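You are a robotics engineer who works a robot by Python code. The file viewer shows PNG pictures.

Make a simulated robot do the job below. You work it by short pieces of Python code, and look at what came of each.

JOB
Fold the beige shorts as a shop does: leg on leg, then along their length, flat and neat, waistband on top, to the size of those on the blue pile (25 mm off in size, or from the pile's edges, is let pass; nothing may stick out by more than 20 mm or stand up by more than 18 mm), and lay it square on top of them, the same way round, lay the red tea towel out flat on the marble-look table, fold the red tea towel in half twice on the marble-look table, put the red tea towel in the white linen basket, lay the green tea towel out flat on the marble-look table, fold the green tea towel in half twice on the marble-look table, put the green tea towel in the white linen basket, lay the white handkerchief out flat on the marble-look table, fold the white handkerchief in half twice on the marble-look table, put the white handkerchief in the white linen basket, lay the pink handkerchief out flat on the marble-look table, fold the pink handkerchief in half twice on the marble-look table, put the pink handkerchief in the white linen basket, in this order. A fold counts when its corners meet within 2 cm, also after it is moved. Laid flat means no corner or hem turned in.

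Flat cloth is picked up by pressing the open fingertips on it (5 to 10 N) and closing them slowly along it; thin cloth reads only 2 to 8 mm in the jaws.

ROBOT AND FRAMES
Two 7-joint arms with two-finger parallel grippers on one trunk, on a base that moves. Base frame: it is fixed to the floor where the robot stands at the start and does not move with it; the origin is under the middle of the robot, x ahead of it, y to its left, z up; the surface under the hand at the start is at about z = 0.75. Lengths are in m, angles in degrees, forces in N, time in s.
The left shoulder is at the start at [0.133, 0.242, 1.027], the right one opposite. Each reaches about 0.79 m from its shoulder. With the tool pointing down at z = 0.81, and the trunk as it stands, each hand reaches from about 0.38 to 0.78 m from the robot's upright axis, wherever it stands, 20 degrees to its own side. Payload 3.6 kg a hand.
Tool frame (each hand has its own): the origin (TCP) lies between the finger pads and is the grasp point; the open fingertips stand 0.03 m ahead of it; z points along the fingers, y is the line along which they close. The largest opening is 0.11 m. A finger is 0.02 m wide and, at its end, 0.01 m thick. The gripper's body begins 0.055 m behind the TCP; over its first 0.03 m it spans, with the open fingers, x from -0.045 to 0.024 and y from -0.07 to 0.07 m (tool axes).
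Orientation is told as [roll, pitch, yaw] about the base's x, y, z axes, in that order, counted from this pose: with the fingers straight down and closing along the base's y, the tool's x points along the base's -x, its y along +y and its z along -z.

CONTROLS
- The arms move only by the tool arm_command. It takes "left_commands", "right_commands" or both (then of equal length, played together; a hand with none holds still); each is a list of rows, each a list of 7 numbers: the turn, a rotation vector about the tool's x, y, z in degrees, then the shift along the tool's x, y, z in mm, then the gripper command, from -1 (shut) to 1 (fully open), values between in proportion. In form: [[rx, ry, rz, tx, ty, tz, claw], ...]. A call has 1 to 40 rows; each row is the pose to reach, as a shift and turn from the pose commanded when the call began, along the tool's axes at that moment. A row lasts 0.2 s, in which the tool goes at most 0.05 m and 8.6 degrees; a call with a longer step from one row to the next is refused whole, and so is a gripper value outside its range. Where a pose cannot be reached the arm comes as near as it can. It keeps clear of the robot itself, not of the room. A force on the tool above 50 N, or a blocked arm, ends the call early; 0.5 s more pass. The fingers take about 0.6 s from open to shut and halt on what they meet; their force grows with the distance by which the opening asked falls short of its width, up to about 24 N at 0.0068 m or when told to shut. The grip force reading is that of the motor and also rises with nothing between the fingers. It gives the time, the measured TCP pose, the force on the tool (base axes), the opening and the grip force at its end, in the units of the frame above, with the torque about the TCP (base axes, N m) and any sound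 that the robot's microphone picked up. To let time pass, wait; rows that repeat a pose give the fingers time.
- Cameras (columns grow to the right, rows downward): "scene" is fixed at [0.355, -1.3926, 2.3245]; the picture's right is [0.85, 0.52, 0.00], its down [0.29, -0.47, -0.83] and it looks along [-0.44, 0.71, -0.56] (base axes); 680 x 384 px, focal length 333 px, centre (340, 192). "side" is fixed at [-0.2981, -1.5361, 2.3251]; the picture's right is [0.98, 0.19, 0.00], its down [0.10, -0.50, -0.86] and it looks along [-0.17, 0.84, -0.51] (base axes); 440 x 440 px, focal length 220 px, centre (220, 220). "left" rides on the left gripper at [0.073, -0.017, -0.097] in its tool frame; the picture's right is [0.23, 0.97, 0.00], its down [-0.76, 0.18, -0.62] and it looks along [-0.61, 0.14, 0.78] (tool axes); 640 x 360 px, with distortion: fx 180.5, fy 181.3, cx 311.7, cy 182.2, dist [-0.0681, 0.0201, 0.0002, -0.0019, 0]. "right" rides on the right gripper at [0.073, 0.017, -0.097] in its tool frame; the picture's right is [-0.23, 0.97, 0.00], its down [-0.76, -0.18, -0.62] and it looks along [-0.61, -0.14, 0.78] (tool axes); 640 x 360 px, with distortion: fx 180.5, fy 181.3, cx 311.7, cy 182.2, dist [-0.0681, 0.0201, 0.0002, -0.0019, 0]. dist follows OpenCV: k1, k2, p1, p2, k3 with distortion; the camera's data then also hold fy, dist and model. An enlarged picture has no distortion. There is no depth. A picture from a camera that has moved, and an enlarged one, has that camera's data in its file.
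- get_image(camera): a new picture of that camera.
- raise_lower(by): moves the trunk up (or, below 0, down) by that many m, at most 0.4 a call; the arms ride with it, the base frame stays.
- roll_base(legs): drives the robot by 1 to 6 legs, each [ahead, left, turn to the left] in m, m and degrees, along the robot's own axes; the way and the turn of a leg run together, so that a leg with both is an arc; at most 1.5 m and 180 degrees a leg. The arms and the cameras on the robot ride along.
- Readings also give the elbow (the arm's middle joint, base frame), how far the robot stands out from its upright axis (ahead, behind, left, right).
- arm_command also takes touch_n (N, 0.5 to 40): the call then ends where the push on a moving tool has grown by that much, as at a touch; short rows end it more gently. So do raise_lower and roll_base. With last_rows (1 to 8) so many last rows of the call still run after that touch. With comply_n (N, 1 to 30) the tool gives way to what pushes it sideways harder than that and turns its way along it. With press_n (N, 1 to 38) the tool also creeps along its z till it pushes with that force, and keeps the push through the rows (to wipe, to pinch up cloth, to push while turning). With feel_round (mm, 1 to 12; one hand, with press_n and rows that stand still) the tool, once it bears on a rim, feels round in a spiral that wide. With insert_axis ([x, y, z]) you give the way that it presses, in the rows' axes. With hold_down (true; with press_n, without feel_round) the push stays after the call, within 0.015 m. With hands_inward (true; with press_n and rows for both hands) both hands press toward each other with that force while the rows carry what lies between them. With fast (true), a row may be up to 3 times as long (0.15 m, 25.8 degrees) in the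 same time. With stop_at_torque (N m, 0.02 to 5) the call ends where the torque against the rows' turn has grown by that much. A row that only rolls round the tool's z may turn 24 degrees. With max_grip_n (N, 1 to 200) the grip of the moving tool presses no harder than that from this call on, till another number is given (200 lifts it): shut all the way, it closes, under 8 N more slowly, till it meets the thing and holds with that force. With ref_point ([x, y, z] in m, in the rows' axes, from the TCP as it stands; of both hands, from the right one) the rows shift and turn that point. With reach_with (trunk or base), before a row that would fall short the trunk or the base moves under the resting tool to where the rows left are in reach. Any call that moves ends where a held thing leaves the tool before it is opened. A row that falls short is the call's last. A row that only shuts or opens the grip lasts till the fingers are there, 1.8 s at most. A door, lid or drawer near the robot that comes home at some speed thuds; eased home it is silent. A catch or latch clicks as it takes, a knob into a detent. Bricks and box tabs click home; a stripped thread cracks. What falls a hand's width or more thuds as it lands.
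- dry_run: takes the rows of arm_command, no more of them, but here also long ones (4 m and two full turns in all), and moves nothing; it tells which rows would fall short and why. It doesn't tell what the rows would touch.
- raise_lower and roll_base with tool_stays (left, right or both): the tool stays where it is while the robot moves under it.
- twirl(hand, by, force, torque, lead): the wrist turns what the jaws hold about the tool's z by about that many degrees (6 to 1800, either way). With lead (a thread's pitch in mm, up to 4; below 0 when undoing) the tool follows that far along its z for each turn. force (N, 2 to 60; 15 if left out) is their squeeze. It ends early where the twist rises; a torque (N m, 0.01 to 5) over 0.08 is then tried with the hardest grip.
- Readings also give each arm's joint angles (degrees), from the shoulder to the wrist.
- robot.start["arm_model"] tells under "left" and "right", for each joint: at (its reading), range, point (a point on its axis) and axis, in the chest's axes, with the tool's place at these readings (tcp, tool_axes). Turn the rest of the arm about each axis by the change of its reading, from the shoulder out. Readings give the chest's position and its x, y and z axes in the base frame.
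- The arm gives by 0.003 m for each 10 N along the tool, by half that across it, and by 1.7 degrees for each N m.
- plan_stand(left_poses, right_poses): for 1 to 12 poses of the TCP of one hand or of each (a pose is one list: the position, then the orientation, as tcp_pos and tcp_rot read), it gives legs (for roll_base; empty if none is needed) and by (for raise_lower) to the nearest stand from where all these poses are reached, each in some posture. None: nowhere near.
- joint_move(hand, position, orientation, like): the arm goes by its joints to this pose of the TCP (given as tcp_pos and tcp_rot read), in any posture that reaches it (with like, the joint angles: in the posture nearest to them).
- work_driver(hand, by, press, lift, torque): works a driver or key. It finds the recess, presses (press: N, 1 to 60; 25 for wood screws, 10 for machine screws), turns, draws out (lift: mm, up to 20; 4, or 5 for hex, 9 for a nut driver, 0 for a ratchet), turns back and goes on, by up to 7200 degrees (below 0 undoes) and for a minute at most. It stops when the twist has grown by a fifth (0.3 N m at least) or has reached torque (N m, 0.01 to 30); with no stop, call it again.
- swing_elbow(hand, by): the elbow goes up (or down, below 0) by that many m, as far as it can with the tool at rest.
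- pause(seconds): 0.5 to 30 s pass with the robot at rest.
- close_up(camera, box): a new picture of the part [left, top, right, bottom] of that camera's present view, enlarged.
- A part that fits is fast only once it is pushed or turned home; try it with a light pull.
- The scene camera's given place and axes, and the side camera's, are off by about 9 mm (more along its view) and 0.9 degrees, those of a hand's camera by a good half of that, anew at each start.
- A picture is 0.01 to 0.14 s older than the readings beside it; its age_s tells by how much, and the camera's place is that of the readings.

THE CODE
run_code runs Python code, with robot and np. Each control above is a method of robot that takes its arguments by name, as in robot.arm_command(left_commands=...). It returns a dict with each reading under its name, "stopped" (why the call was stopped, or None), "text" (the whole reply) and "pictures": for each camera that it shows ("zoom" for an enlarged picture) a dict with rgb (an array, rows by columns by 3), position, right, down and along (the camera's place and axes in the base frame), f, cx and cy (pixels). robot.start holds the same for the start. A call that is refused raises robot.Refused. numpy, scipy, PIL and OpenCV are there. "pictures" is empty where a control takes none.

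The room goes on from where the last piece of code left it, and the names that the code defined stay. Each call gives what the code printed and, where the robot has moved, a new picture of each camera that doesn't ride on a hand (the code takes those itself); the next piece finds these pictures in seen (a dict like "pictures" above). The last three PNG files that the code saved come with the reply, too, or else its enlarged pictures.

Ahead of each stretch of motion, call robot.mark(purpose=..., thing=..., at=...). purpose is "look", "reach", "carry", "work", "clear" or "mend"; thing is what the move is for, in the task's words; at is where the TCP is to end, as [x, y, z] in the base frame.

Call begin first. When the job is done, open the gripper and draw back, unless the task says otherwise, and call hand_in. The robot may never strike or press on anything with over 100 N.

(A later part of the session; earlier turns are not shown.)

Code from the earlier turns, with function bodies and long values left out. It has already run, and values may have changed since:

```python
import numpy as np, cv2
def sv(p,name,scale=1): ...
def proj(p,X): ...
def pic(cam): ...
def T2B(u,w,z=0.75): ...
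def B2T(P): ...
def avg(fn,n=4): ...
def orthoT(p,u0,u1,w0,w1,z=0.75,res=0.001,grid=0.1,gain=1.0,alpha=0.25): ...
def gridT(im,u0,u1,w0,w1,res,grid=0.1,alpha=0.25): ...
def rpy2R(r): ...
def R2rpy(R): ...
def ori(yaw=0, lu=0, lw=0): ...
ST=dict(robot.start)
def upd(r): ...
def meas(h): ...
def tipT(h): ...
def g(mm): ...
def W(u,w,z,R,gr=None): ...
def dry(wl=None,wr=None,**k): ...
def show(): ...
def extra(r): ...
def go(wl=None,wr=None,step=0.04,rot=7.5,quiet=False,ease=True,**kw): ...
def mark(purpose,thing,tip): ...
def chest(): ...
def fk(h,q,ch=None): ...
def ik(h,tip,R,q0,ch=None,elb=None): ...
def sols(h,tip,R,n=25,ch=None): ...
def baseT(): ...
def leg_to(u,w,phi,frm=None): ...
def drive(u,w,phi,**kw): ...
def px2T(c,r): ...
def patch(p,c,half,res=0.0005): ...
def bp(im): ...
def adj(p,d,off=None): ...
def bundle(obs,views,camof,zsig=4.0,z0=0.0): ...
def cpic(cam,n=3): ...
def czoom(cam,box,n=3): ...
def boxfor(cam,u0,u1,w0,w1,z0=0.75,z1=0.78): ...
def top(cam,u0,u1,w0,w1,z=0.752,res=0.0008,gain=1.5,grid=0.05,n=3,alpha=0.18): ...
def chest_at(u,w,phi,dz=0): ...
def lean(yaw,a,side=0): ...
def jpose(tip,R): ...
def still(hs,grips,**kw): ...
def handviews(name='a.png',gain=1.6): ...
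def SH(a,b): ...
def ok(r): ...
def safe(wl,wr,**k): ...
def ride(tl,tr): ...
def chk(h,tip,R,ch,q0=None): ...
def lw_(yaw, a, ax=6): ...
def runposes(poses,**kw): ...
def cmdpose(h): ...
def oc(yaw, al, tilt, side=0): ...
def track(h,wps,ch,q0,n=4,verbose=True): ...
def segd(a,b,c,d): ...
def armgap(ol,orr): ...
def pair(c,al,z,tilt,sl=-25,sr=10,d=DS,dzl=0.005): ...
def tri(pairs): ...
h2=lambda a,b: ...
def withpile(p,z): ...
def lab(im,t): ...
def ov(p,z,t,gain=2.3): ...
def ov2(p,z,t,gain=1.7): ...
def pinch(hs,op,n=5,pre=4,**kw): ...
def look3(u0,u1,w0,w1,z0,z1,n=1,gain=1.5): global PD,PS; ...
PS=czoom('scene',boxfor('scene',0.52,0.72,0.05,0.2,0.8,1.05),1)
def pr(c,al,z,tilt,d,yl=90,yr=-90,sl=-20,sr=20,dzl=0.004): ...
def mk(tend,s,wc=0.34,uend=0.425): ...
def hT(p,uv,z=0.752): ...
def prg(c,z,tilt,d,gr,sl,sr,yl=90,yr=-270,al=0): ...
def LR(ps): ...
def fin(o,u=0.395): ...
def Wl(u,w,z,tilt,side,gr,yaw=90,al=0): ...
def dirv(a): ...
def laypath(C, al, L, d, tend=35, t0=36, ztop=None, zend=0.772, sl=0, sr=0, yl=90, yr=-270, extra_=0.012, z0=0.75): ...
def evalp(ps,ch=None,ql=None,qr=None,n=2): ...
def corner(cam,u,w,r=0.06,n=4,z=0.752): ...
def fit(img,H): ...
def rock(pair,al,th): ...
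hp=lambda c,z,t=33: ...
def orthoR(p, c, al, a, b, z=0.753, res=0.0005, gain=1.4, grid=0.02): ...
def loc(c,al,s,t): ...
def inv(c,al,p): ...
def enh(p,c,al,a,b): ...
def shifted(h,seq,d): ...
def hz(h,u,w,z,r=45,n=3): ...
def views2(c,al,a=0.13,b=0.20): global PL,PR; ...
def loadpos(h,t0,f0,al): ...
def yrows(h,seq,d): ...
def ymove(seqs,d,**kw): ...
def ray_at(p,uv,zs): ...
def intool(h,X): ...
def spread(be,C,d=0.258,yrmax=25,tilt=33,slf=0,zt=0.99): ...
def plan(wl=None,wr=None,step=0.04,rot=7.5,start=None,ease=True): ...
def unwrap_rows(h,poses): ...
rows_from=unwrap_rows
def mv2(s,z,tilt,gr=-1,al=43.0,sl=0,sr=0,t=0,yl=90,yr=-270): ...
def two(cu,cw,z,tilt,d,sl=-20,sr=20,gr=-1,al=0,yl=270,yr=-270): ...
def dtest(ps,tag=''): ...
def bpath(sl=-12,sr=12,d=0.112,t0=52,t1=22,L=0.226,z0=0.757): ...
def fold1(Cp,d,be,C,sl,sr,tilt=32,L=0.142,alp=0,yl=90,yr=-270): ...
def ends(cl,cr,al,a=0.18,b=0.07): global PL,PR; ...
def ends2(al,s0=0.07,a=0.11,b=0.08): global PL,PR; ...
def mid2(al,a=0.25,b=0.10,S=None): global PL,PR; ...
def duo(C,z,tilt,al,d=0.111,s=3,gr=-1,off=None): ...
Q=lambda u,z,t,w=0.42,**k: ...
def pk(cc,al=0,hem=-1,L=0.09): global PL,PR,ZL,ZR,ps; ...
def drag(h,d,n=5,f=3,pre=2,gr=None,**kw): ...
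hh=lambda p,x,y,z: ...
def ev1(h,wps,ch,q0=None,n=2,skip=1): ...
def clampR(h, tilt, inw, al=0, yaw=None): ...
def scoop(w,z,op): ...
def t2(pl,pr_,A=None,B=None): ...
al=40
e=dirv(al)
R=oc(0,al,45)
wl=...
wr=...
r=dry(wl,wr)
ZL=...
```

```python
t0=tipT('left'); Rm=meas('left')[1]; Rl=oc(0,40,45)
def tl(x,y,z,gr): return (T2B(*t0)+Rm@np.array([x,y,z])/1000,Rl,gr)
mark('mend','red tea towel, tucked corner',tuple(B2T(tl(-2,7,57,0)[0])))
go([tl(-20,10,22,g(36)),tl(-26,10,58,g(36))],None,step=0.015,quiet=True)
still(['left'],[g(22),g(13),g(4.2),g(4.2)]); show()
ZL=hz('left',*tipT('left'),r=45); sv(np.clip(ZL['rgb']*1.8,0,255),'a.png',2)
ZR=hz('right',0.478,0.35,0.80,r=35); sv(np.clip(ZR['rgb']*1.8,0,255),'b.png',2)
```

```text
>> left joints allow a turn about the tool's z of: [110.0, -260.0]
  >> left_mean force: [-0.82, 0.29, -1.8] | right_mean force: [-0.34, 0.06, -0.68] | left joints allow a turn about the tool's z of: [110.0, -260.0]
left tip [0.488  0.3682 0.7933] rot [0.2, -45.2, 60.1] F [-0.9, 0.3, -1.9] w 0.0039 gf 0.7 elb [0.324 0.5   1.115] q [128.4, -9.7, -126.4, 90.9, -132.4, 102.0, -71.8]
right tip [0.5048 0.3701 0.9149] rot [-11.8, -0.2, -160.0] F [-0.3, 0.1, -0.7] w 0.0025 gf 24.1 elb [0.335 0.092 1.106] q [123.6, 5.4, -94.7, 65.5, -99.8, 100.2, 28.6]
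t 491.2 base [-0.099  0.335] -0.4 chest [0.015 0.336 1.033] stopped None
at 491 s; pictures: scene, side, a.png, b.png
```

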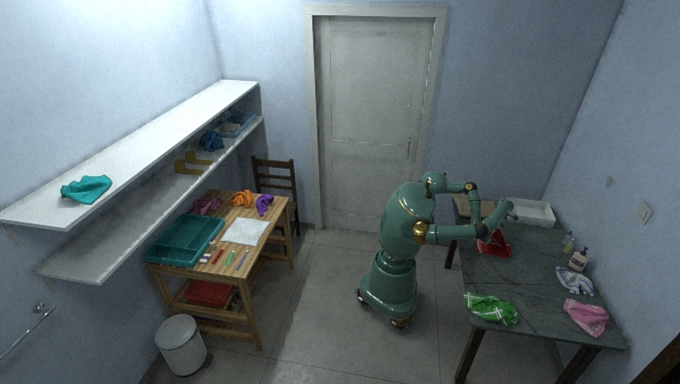

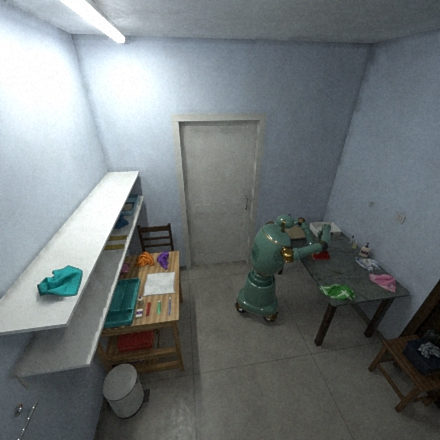

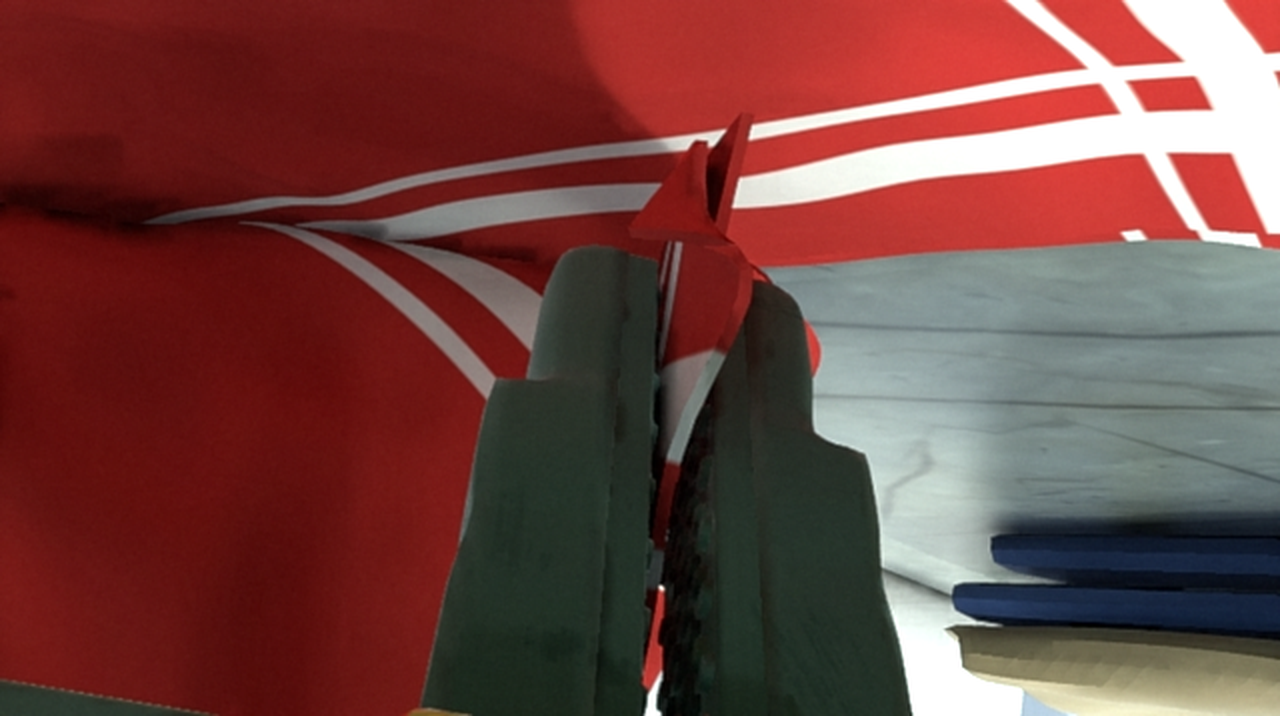

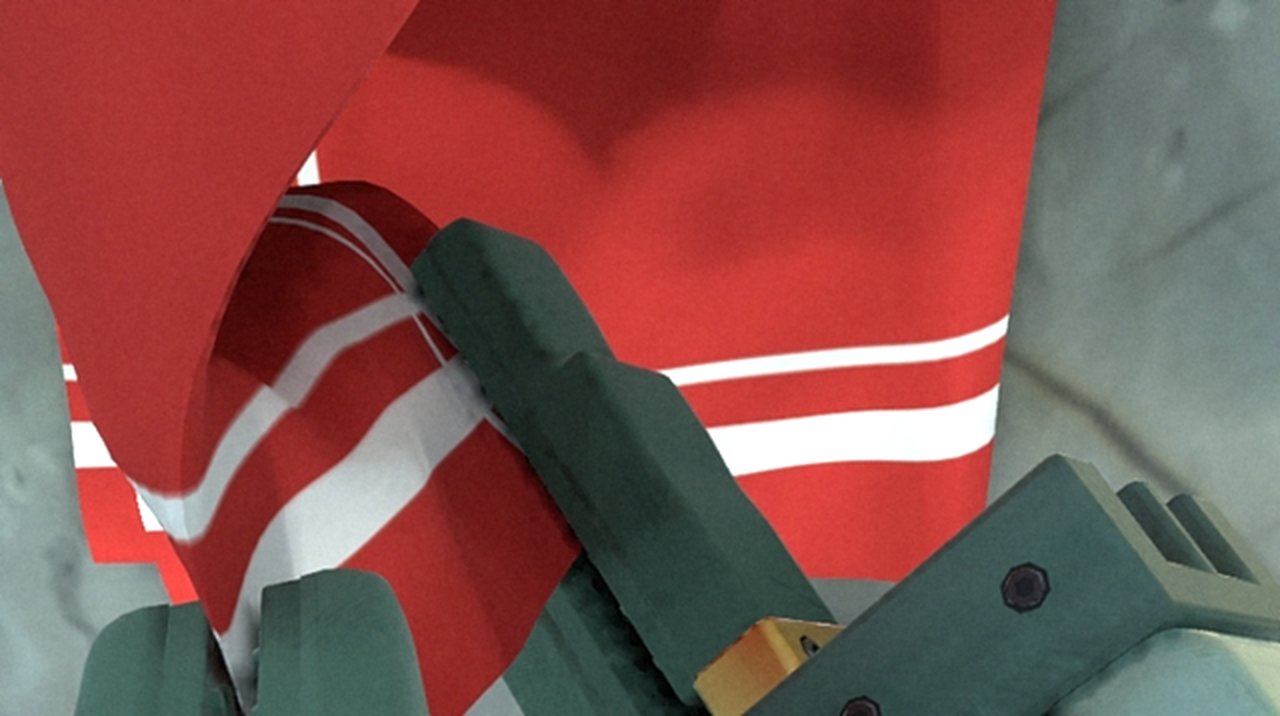

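```python
tr=tipT('right')
wl=[tl(-16,10,57,g(4.2)),tl(-5,10,55,g(4.2))]
wr=[W(0.505,0.371,0.920,oc(-180,0,0,12),-1),W(0.505,0.372,0.925,oc(-180,0,0,12),-1)]
go(wl,wr,step=0.004)
ZL=hz('left',*tipT('left'),r=45); sv(np.clip(ZL['rgb']*1.8,0,255),'a.png',2)
ZS=czoom('scene',boxfor('scene',0.44,0.54,0.33,0.43,0.76,0.83),5); sv(np.clip(ZS['rgb']*1.8,0,255),'b.png',1.5)
```

```text
>> left joints allow a turn about the tool's z of: [110.0, -260.0] | right joints allow a turn about the tool's z of: [140.0, -200.0]
left tip [0.4763 0.3582 0.779 ] rot [0.3, -45.2, 59.6] F [-0.5, 0.5, -0.9] w 0.0039 gf 0.9 elb [0.326 0.491 1.102] q [126.0, -11.3, -126.0, 90.8, -134.5, 103.5, -70.5]
right tip [0.5047 0.3717 0.9242] rot [-11.8, -0.2, -160.1] F [-0.2, 0.2, -1.6] w 0.0025 gf 24.2 elb [0.333 0.096 1.112] q [124.5, 4.7, -94.6, 64.2, -99.4, 101.3, 27.7]
t 493.1 base [-0.099  0.335] -0.4 chest [0.014 0.336 1.034] stopped None
at 493 s; pictures: scene, side, a.png, b.png
```

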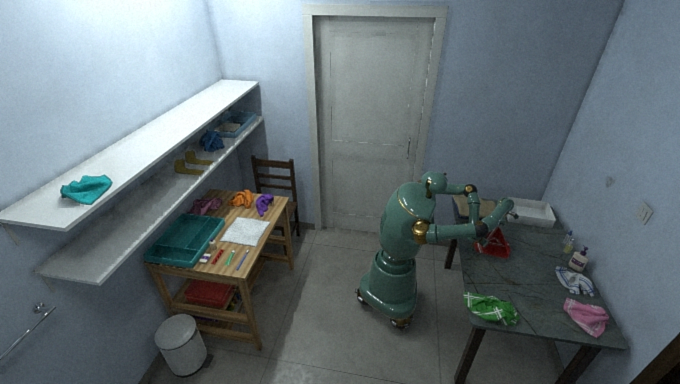

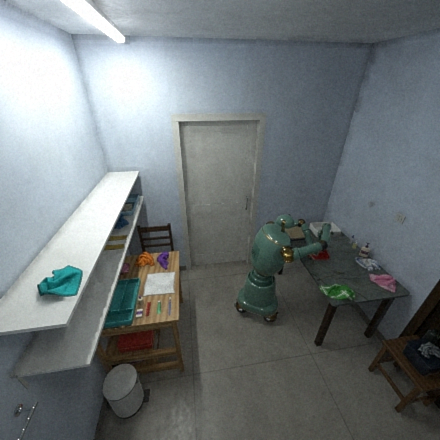

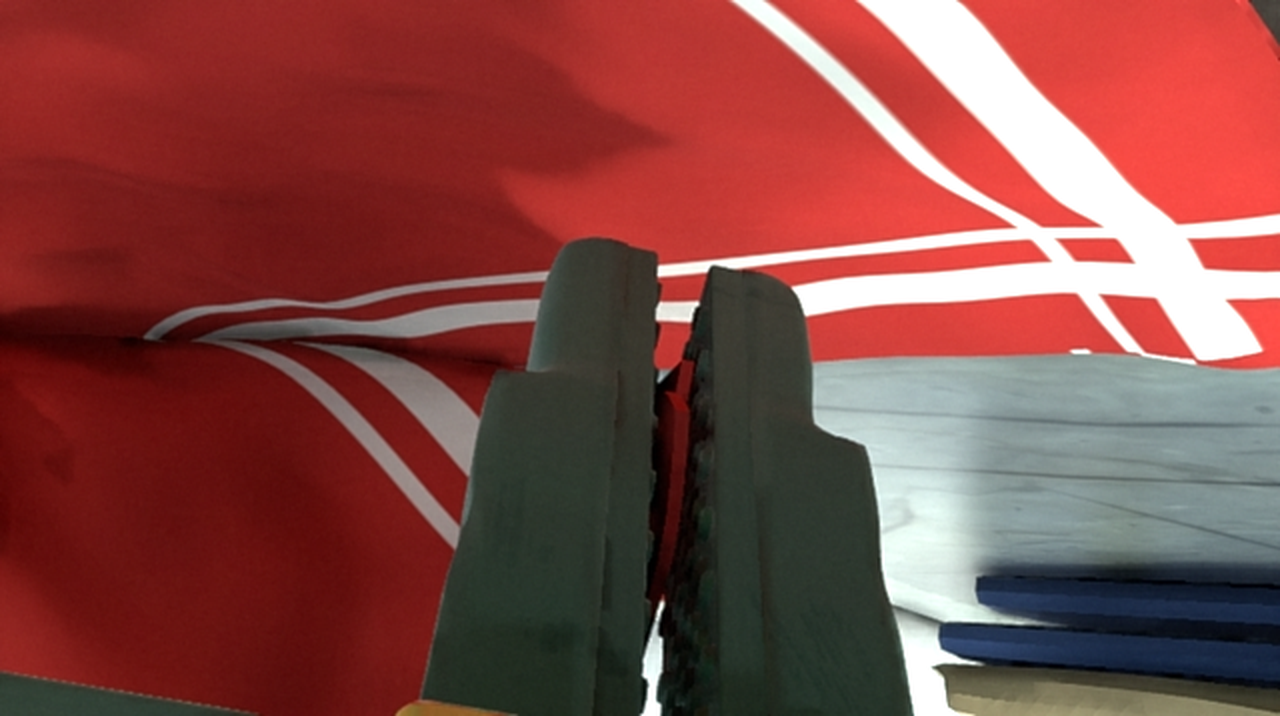

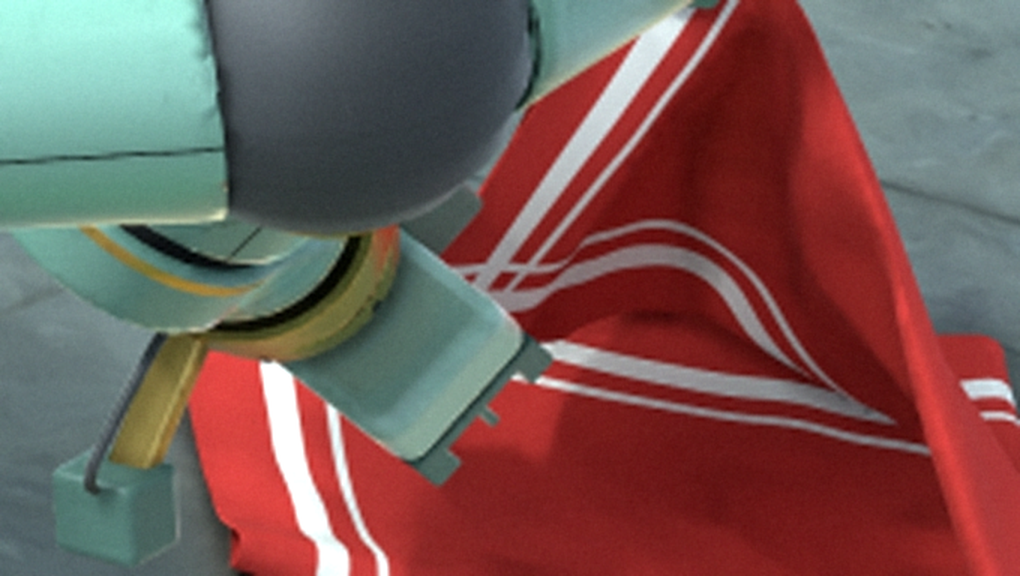

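```python
still(['left'],[-1,-1,-1,-1,-1]); print(ST['left_grip_width'],ST['left_gripper_force'])
ZL=hz('left',*tipT('left'),r=45); A=np.clip(ZL['rgb']*1.8,0,255)
still(['left'],[g(30),g(30)]); show()
ZL=hz('left',*tipT('left'),r=45); sv(np.clip(ZL['rgb']*1.8,0,255),'a.png',2); sv(A,'c.png',1.5)
ZR=hz('right',0.474,0.35,0.80,r=35); sv(np.clip(ZR['rgb']*1.8,0,255),'b.png',2)
```

```text
>> left_mean force: [-0.53, 0.55, -1.03] | right_mean force: [-0.32, -0.02, -1.37] | left joints allow a turn about the tool's z of: [110.0, -260.0]
0.0027 23.6
  >> left_mean force: [-0.71, 0.47, -1.62] | right_mean force: [-0.16, 0.06, -0.77] | left joints allow a turn about the tool's z of: [110.0, -260.0]
left tip [0.4754 0.3577 0.7796] rot [-0.2, -44.9, 60.0] F [-0.7, 0.4, -1.7] w 0.0297 gf 0.1 elb [0.326 0.493 1.103] q [126.1, -11.0, -125.7, 91.2, -134.5, 103.3, -70.1]
right tip [0.5044 0.3714 0.9245] rot [-11.9, 0.2, -160.0] F [-0.2, 0.1, -0.6] w 0.0025 gf 24.6 elb [0.333 0.094 1.112] q [124.5, 5.1, -94.4, 65.0, -99.6, 100.8, 28.3]
t 495.1 base [-0.099  0.335] -0.4 chest [0.014 0.336 1.034] stopped None
at 496 s; pictures: scene, side, a.png, c.png, b.png
```

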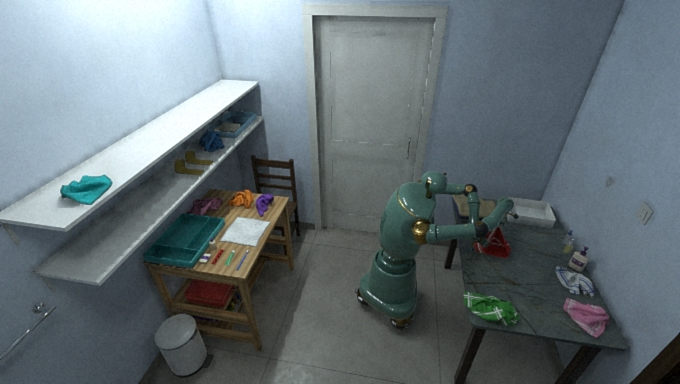

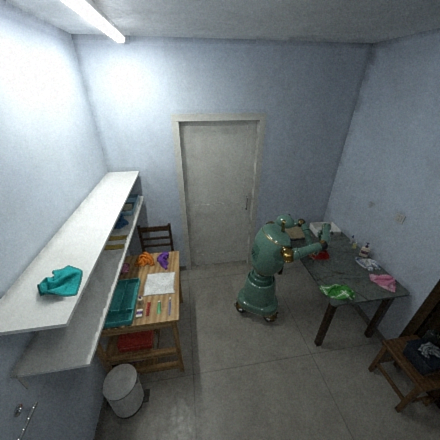

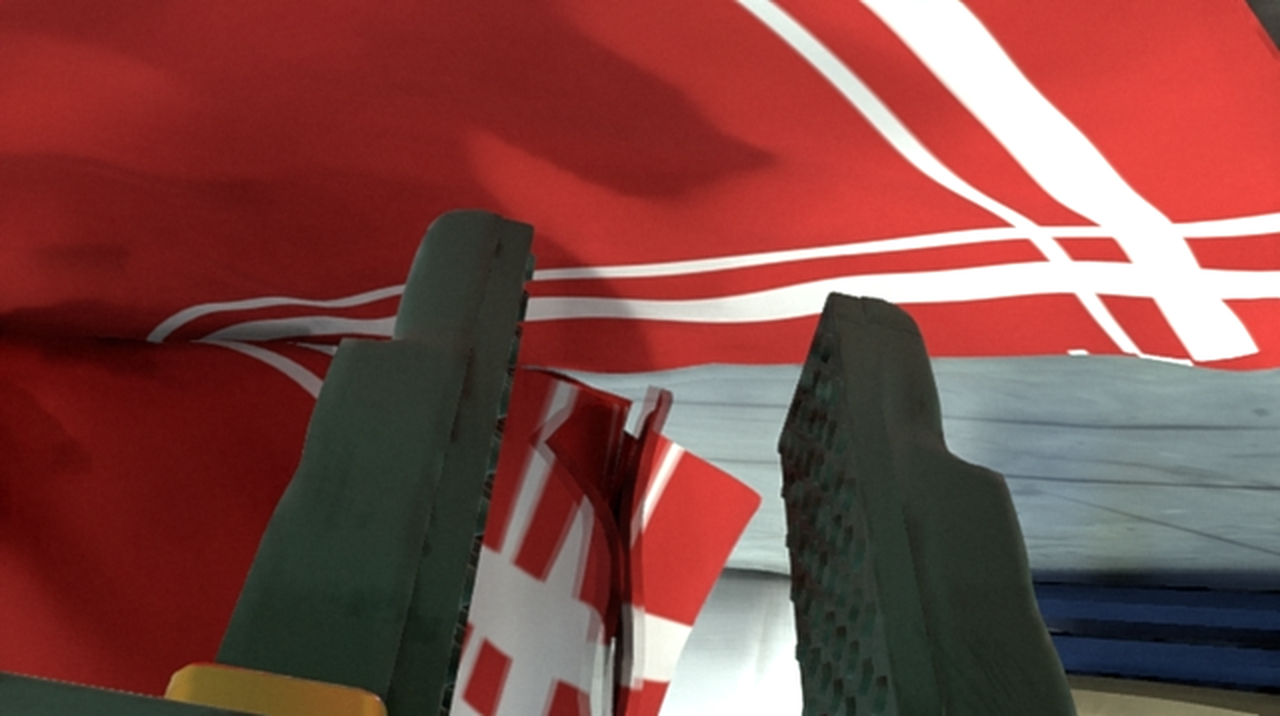

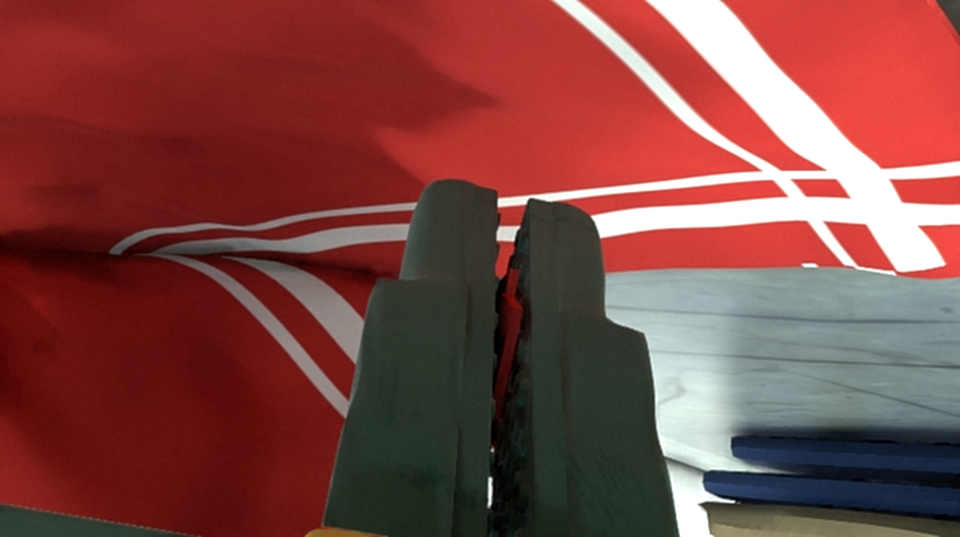

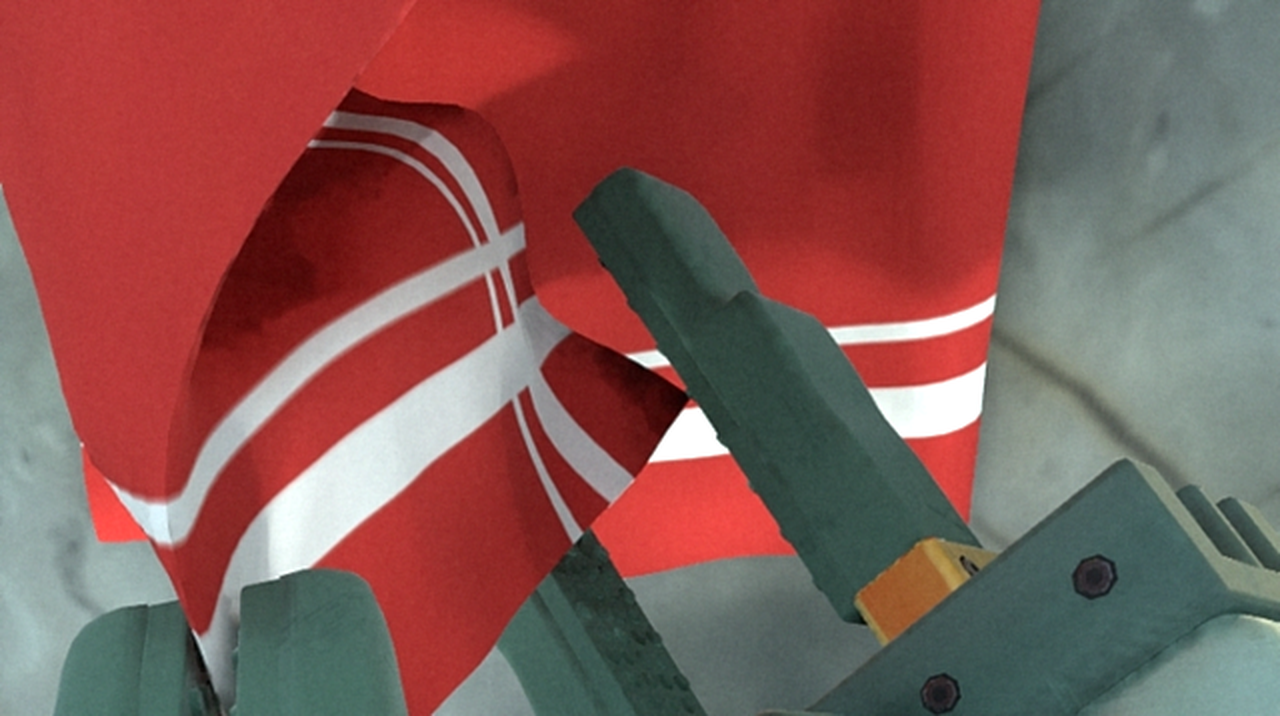

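```python
ZL=hz('left',*(tipT('left')+[0,0,0.008]),r=36); sv(np.clip(ZL['rgb']*2.2,0,255),'a.png',2)
ZR=hz('right',0.474,0.35,0.80,r=30); sv(np.clip(ZR['rgb']*2.2,0,255),'b.png',2)
PL=cpic('left',3); PR=cpic('right',3)
sv(np.clip(np.vstack([PL['rgb'],PR['rgb']])*1.5,0,255),'c.png',1.5)
```

```text
at 496 s; pictures: a.png, b.png, c.png
```

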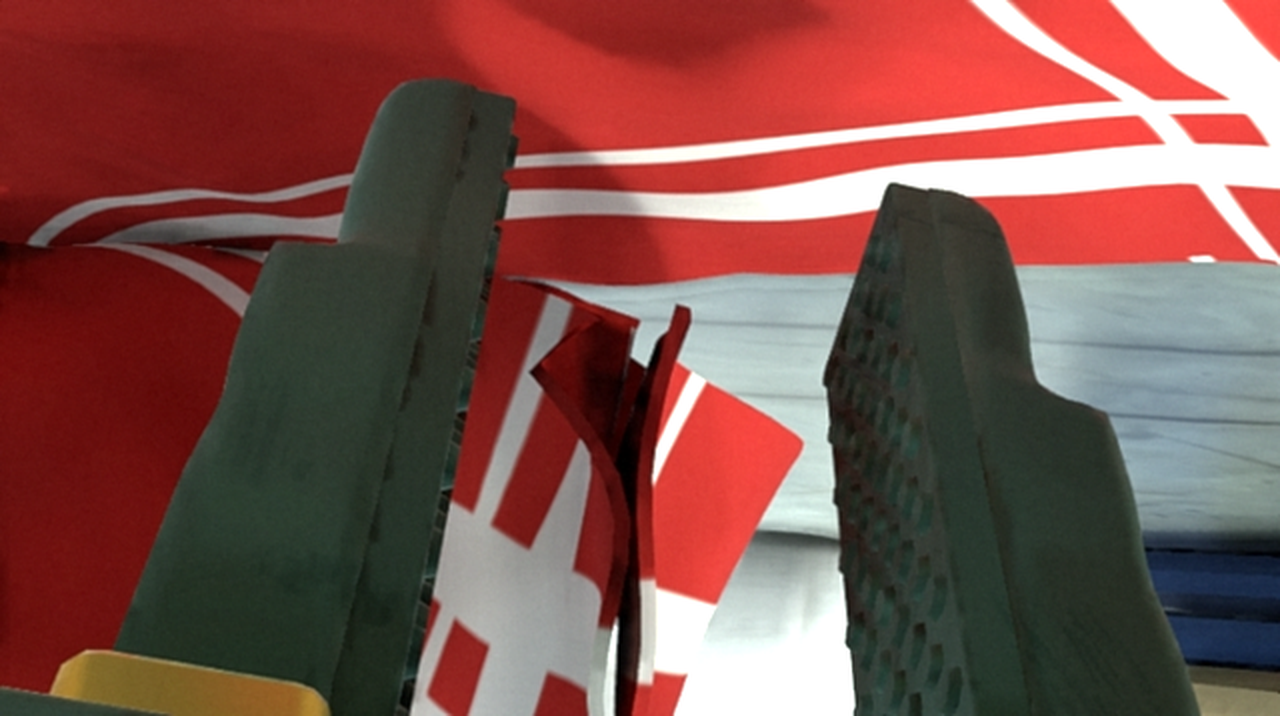

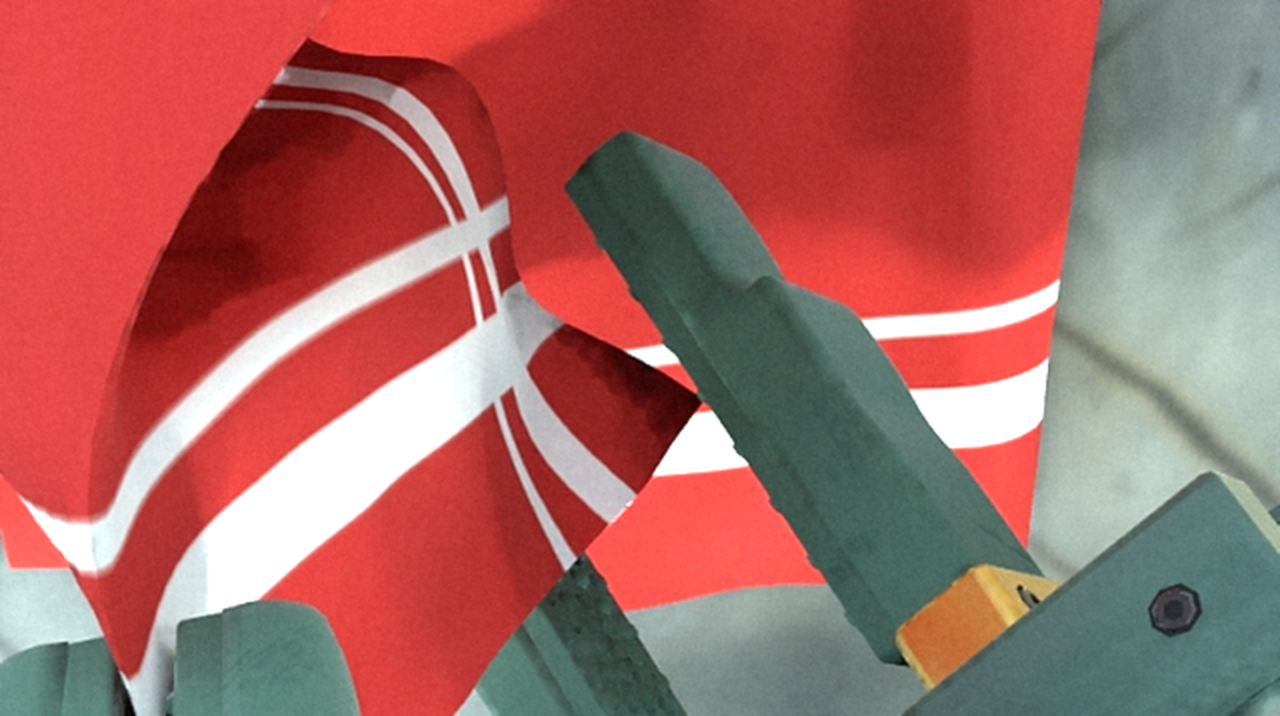

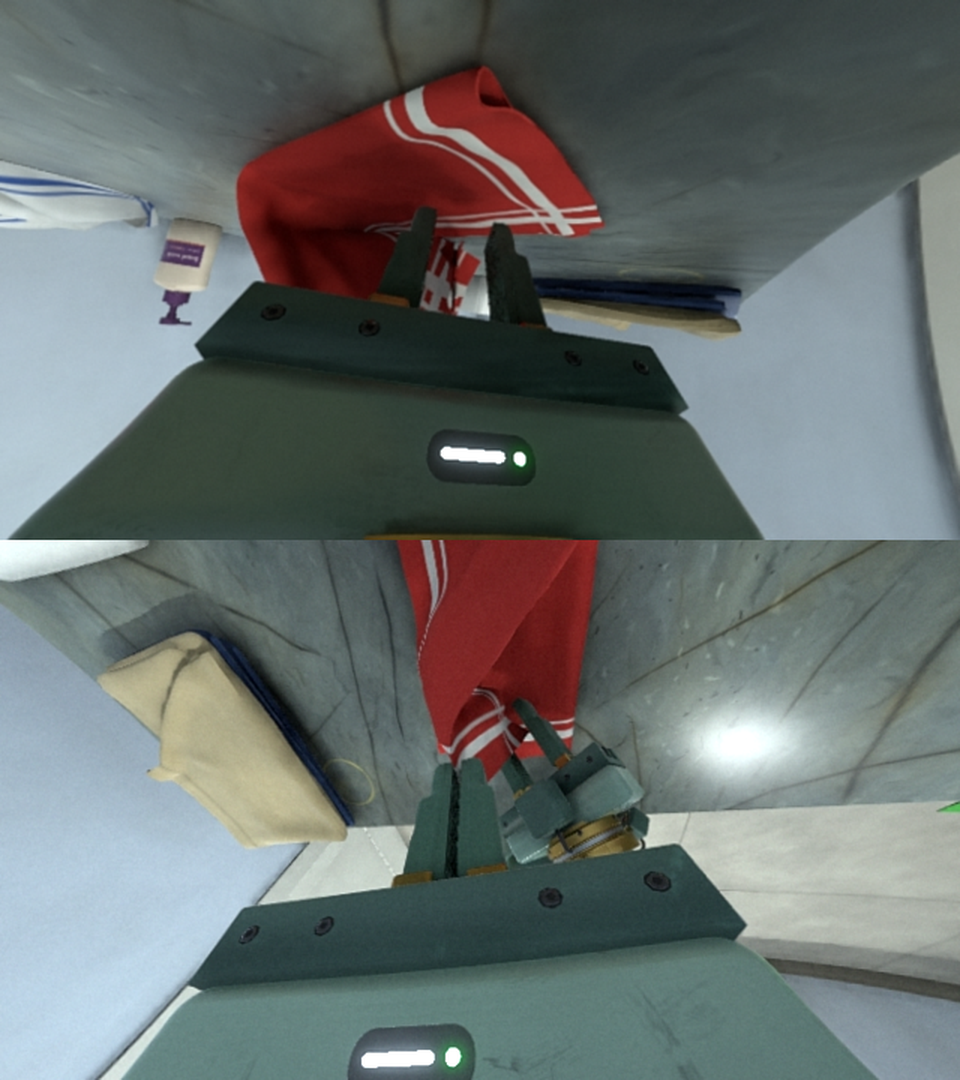

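```python
X,er=t2((533,372),(702,403)); Rm=meas('left')[1]; print(X,er,np.round(Rm.T@(T2B(*X)-T2B(*tipT('left')))*1000,1))
X,er=t2((608,628),(636,497)); print(X,er,np.round(Rm.T@(T2B(*X)-T2B(*tipT('left')))*1000,1))
print('third',hh(PL,601,221,0.758),'bottom',hh(PL,590,233,0.756),'tube end',hh(PL,485,66,0.757))
wl=[W(0.463,0.395,0.792,oc(-30,39,45),-1),W(0.448,0.43,0.792,oc(-62,38,45),-1),W(0.438,0.449,0.778,oc(-88,38,45),-1)]
wr=[W(0.485,0.347,0.910,oc(-180,0,0,22),-1),W(0.458,0.324,0.852,oc(-180,0,0,38),-1),W(0.440,0.311,0.778,oc(-180,0,0,51),-1)]
r=dry(wl,wr)
```

```text
[0.4681 0.3415 0.7939] [1.9 1.9] [  1.3  -7.8 -21.3]
[0.4647 0.3497 0.8114] [1.1 1.1] [-13.    0.6 -31.9]
third [0.4137 0.405  0.758 ] bottom [0.4269 0.4302 0.756 ] tube end [0.4148 0.294  0.757 ]
dry 13 rows: every row is in reach
at 496 s; pictures: scene, side
```

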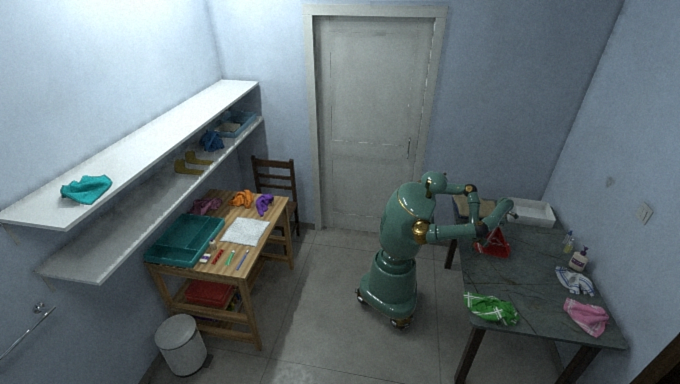

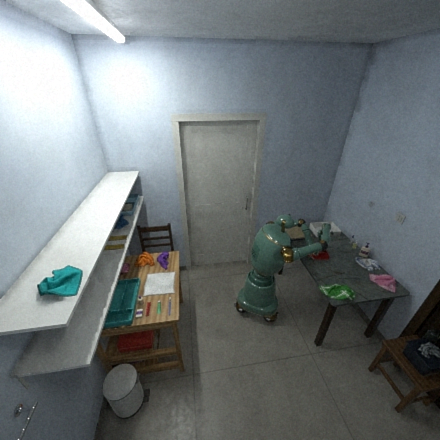

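```python
t0=tipT('left'); Rm=meas('left')[1]; Rl=oc(0,40,45)
mark('work','red tea towel',(0.438,0.449,0.778))
go([tl(-4,-1,-8,g(14))],None,step=0.005,quiet=True)
still(['left'],[-1]); print(ST['left_grip_width'],ST['left_gripper_force'],tipT('left'))
wl=[W(0.459,0.392,0.795,oc(-30,39,45),-1),W(0.447,0.428,0.794,oc(-62,38,45),-1),W(0.438,0.448,0.782,oc(-88,38,45),-1)]
wr=[W(0.485,0.347,0.910,oc(-180,0,0,22),-1),W(0.458,0.324,0.852,oc(-180,0,0,38),-1),W(0.440,0.312,0.780,oc(-180,0,0,51),-1)]
go(wl,wr,step=0.02,rot=6)
look3(0.36,0.70,0.22,0.54,0.75,0.85,n=3)
PL=cpic('left',3); PR=cpic('right',3)
sv(np.clip(np.vstack([PL['rgb'],PR['rgb']])*1.5,0,255),'c.png',1.5)
ZL=hz('left',0.43,0.448,0.765,r=50); sv(np.clip(ZL['rgb']*1.8,0,255),'b.png',2)
```

```text
>> left joints allow a turn about the tool's z of: [110.0, -260.0]
  >> left_mean force: [-0.82, 0.47, -1.85] | right_mean force: [-0.12, 0.08, -0.58] | left joints allow a turn about the tool's z of: [110.0, -260.0]
0.0027 24.0 [0.47457393 0.35493321 0.78792466]
  >> left joints allow a turn about the tool's z of: [40.0, -340.0] | right joints allow a turn about the tool's z of: [140.0, -200.0]
left tip [0.4379 0.4475 0.7811] rot [45.1, -1.6, -30.5] F [0.2, -1.9, -2.2] w 0.0027 gf 23.2 elb [0.306 0.521 1.172] q [140.5, -6.7, -138.5, 115.3, -126.8, 84.9, -136.7]
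right tip [0.4396 0.3133 0.7805] rot [-51.4, 0.1, -160.1] F [-1.1, 2.2, -0.1] w 0.0027 gf 24.3 elb [ 0.265 -0.09   0.93 ] q [84.6, 40.9, -78.3, 101.8, -89.9, 55.4, 30.8]
t 501.1 base [-0.099  0.335] -0.4 chest [0.014 0.336 1.034] stopped None
at 501 s; pictures: scene, side, a.png, c.png, b.png
```

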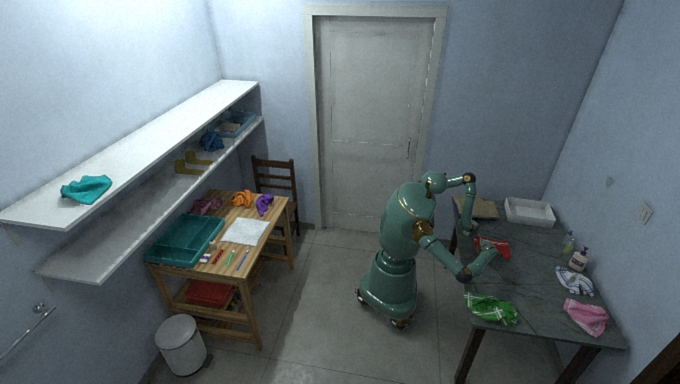

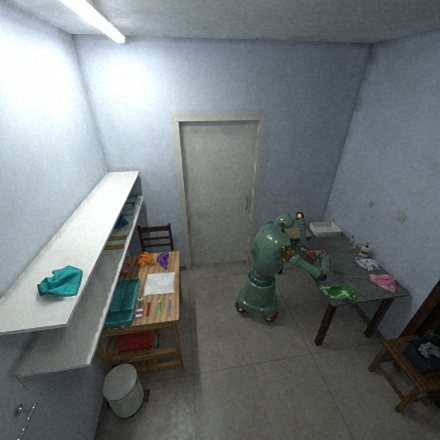

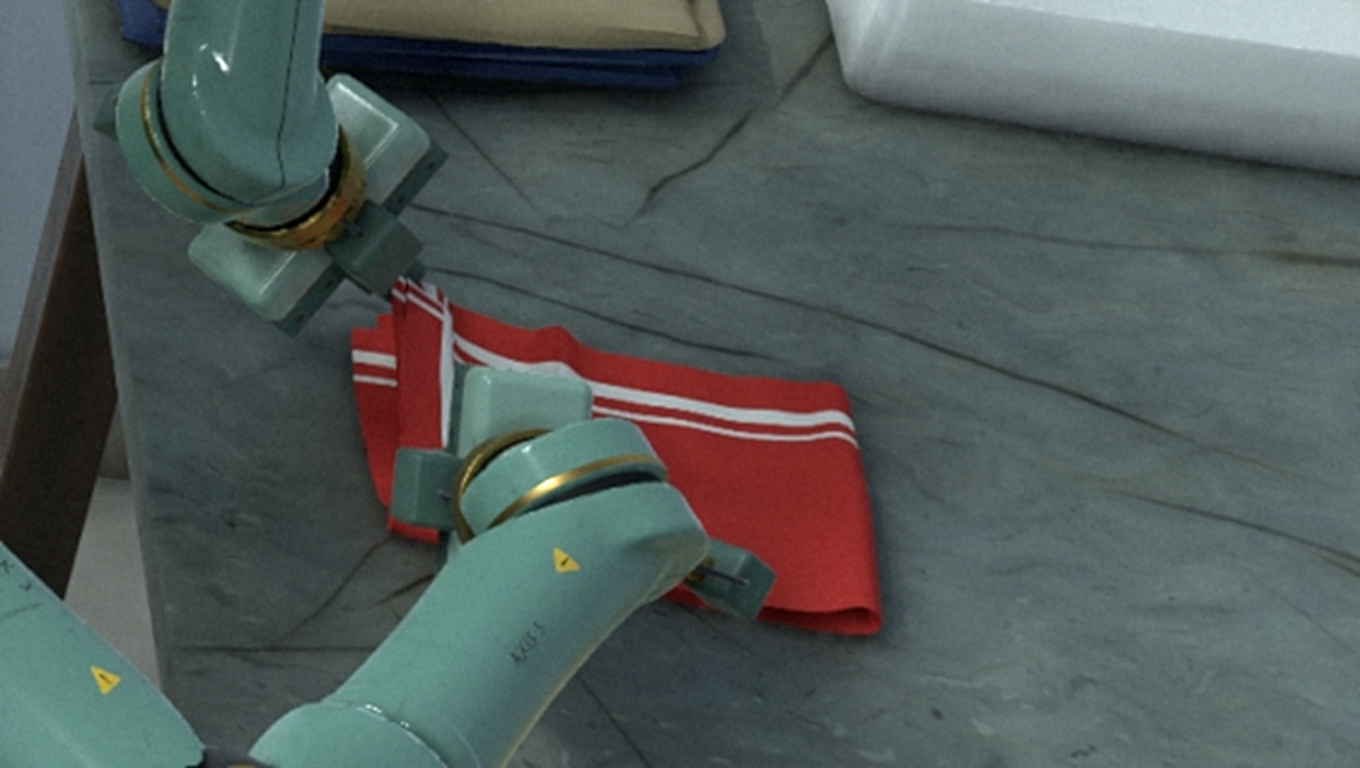

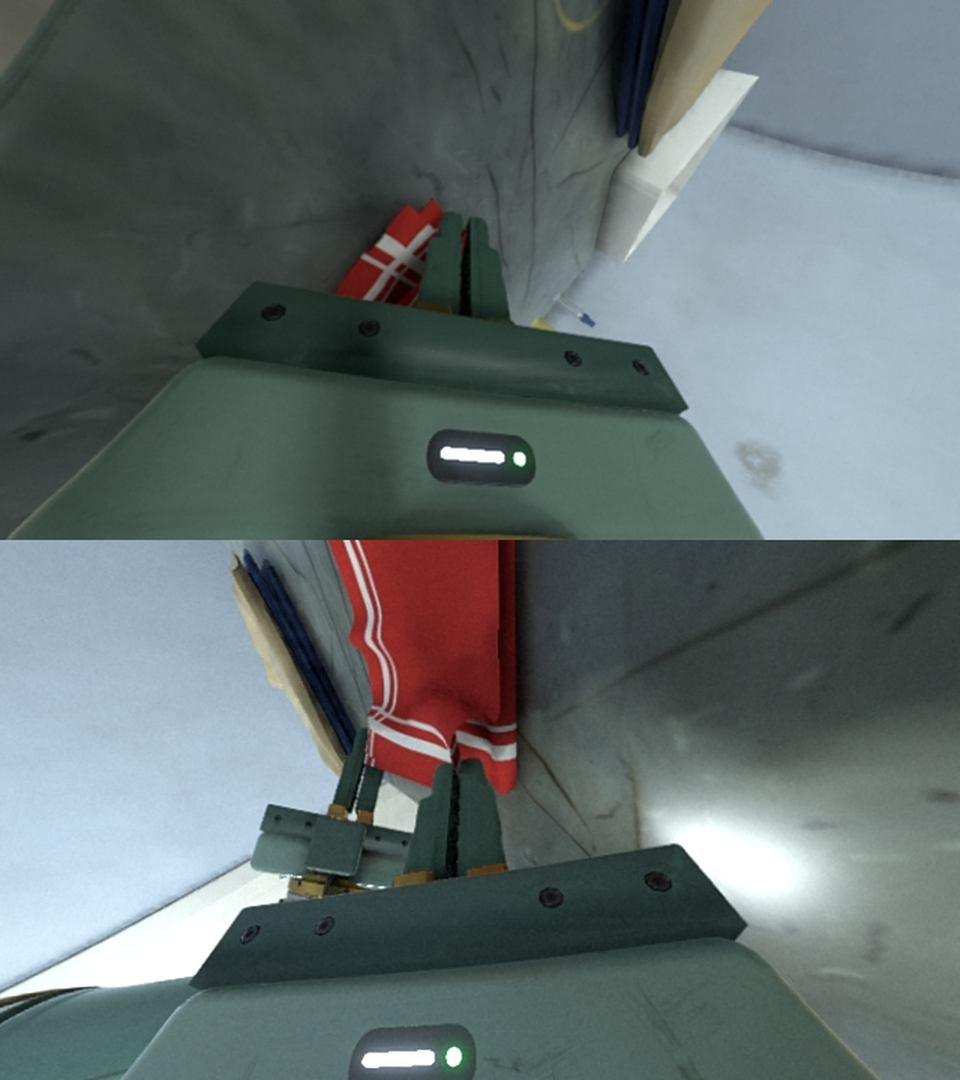

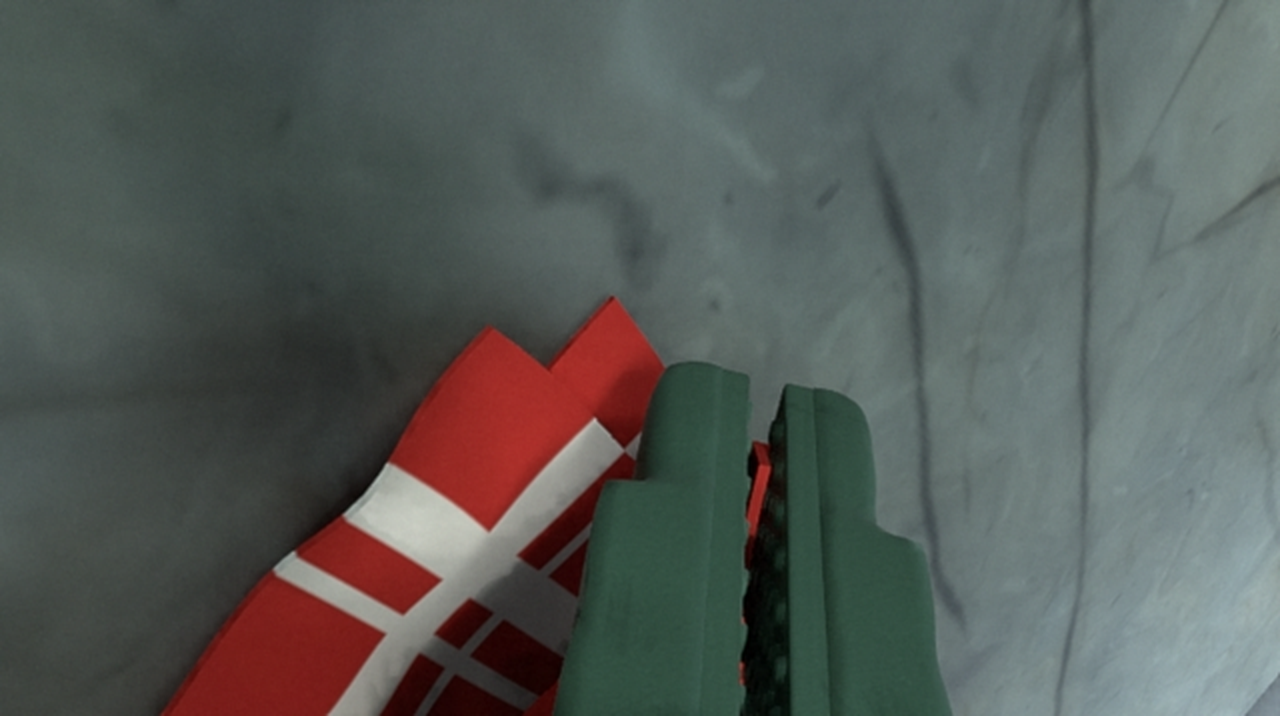

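```python
print('third',hT(ZL,(490,327),0.758),hT(ZL,(490,327),0.755),'bottom',hT(ZL,(613,297),0.756),hT(ZL,(613,297),0.753))
print('third S',hT(PS,(352,329),0.755),'bottom S',hT(PS,(379,315),0.753))
print('tri third',tri([(ZL,h2(490,327)),(PS,h2(352,329))]),'bottom',tri([(ZL,h2(613,297)),(PS,h2(379,315))]))
print('tube end S',hT(PS,(390,532),0.752),'far right',hT(PS,(880,633),0.752),'far left',hT(PS,(843,385),0.757))
p,Rm=meas('left')
for zt in(-8,-12,-16): 
    for xt in (0,4,8):
        P=T2B(*tipT('left'))+Rm@np.array([xt,0,zt])/1000; print(xt,zt,np.round(np.array(proj(ZL,P))*2),np.round(B2T(P),4))
ZR=hz('right',0.45,0.31,0.765,r=70); sv(np.clip(ZR['rgb']*1.8,0,255),'a.png',2)
ZS=czoom('scene',boxfor('scene',0.40,0.66,0.28,0.47,0.75,0.78),5); sv(np.clip(ZS['rgb']*1.8,0,255),'b.png',2)
```

```text
third [0.41245928 0.43996818 0.758     ] [0.41559662 0.43994527 0.755     ] bottom [0.42752082 0.45223766 0.756     ] [0.43103311 0.45256989 0.753     ]
third S [0.41847505 0.4313601  0.755     ] bottom S [0.43312824 0.44660528 0.753     ]
tri third (array([0.4213, 0.4397, 0.7487]), array([0.7, 0.7])) bottom (array([0.4353, 0.4527, 0.7486]), array([0.7, 0.7]))
tube end S [0.41956074 0.2963215  0.752     ] far right [0.62491673 0.2735309  0.752     ] far left [0.63933105 0.43398949 0.757     ]
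0 -8 [759. 503.] [0.4334 0.4441 0.7868]
4 -8 [767. 475.] [0.4309 0.4471 0.7867]
8 -8 [776. 445.] [0.4283 0.4502 0.7866]
0 -12 [759. 522.] [0.4312 0.4423 0.7896]
4 -12 [767. 493.] [0.4286 0.4454 0.7895]
8 -12 [776. 463.] [0.4261 0.4485 0.7894]
0 -16 [759. 542.] [0.4289 0.4406 0.7924]
4 -16 [767. 513.] [0.4264 0.4437 0.7923]
8 -16 [776. 482.] [0.4238 0.4467 0.7922]
at 501 s; pictures: a.png, b.png
```

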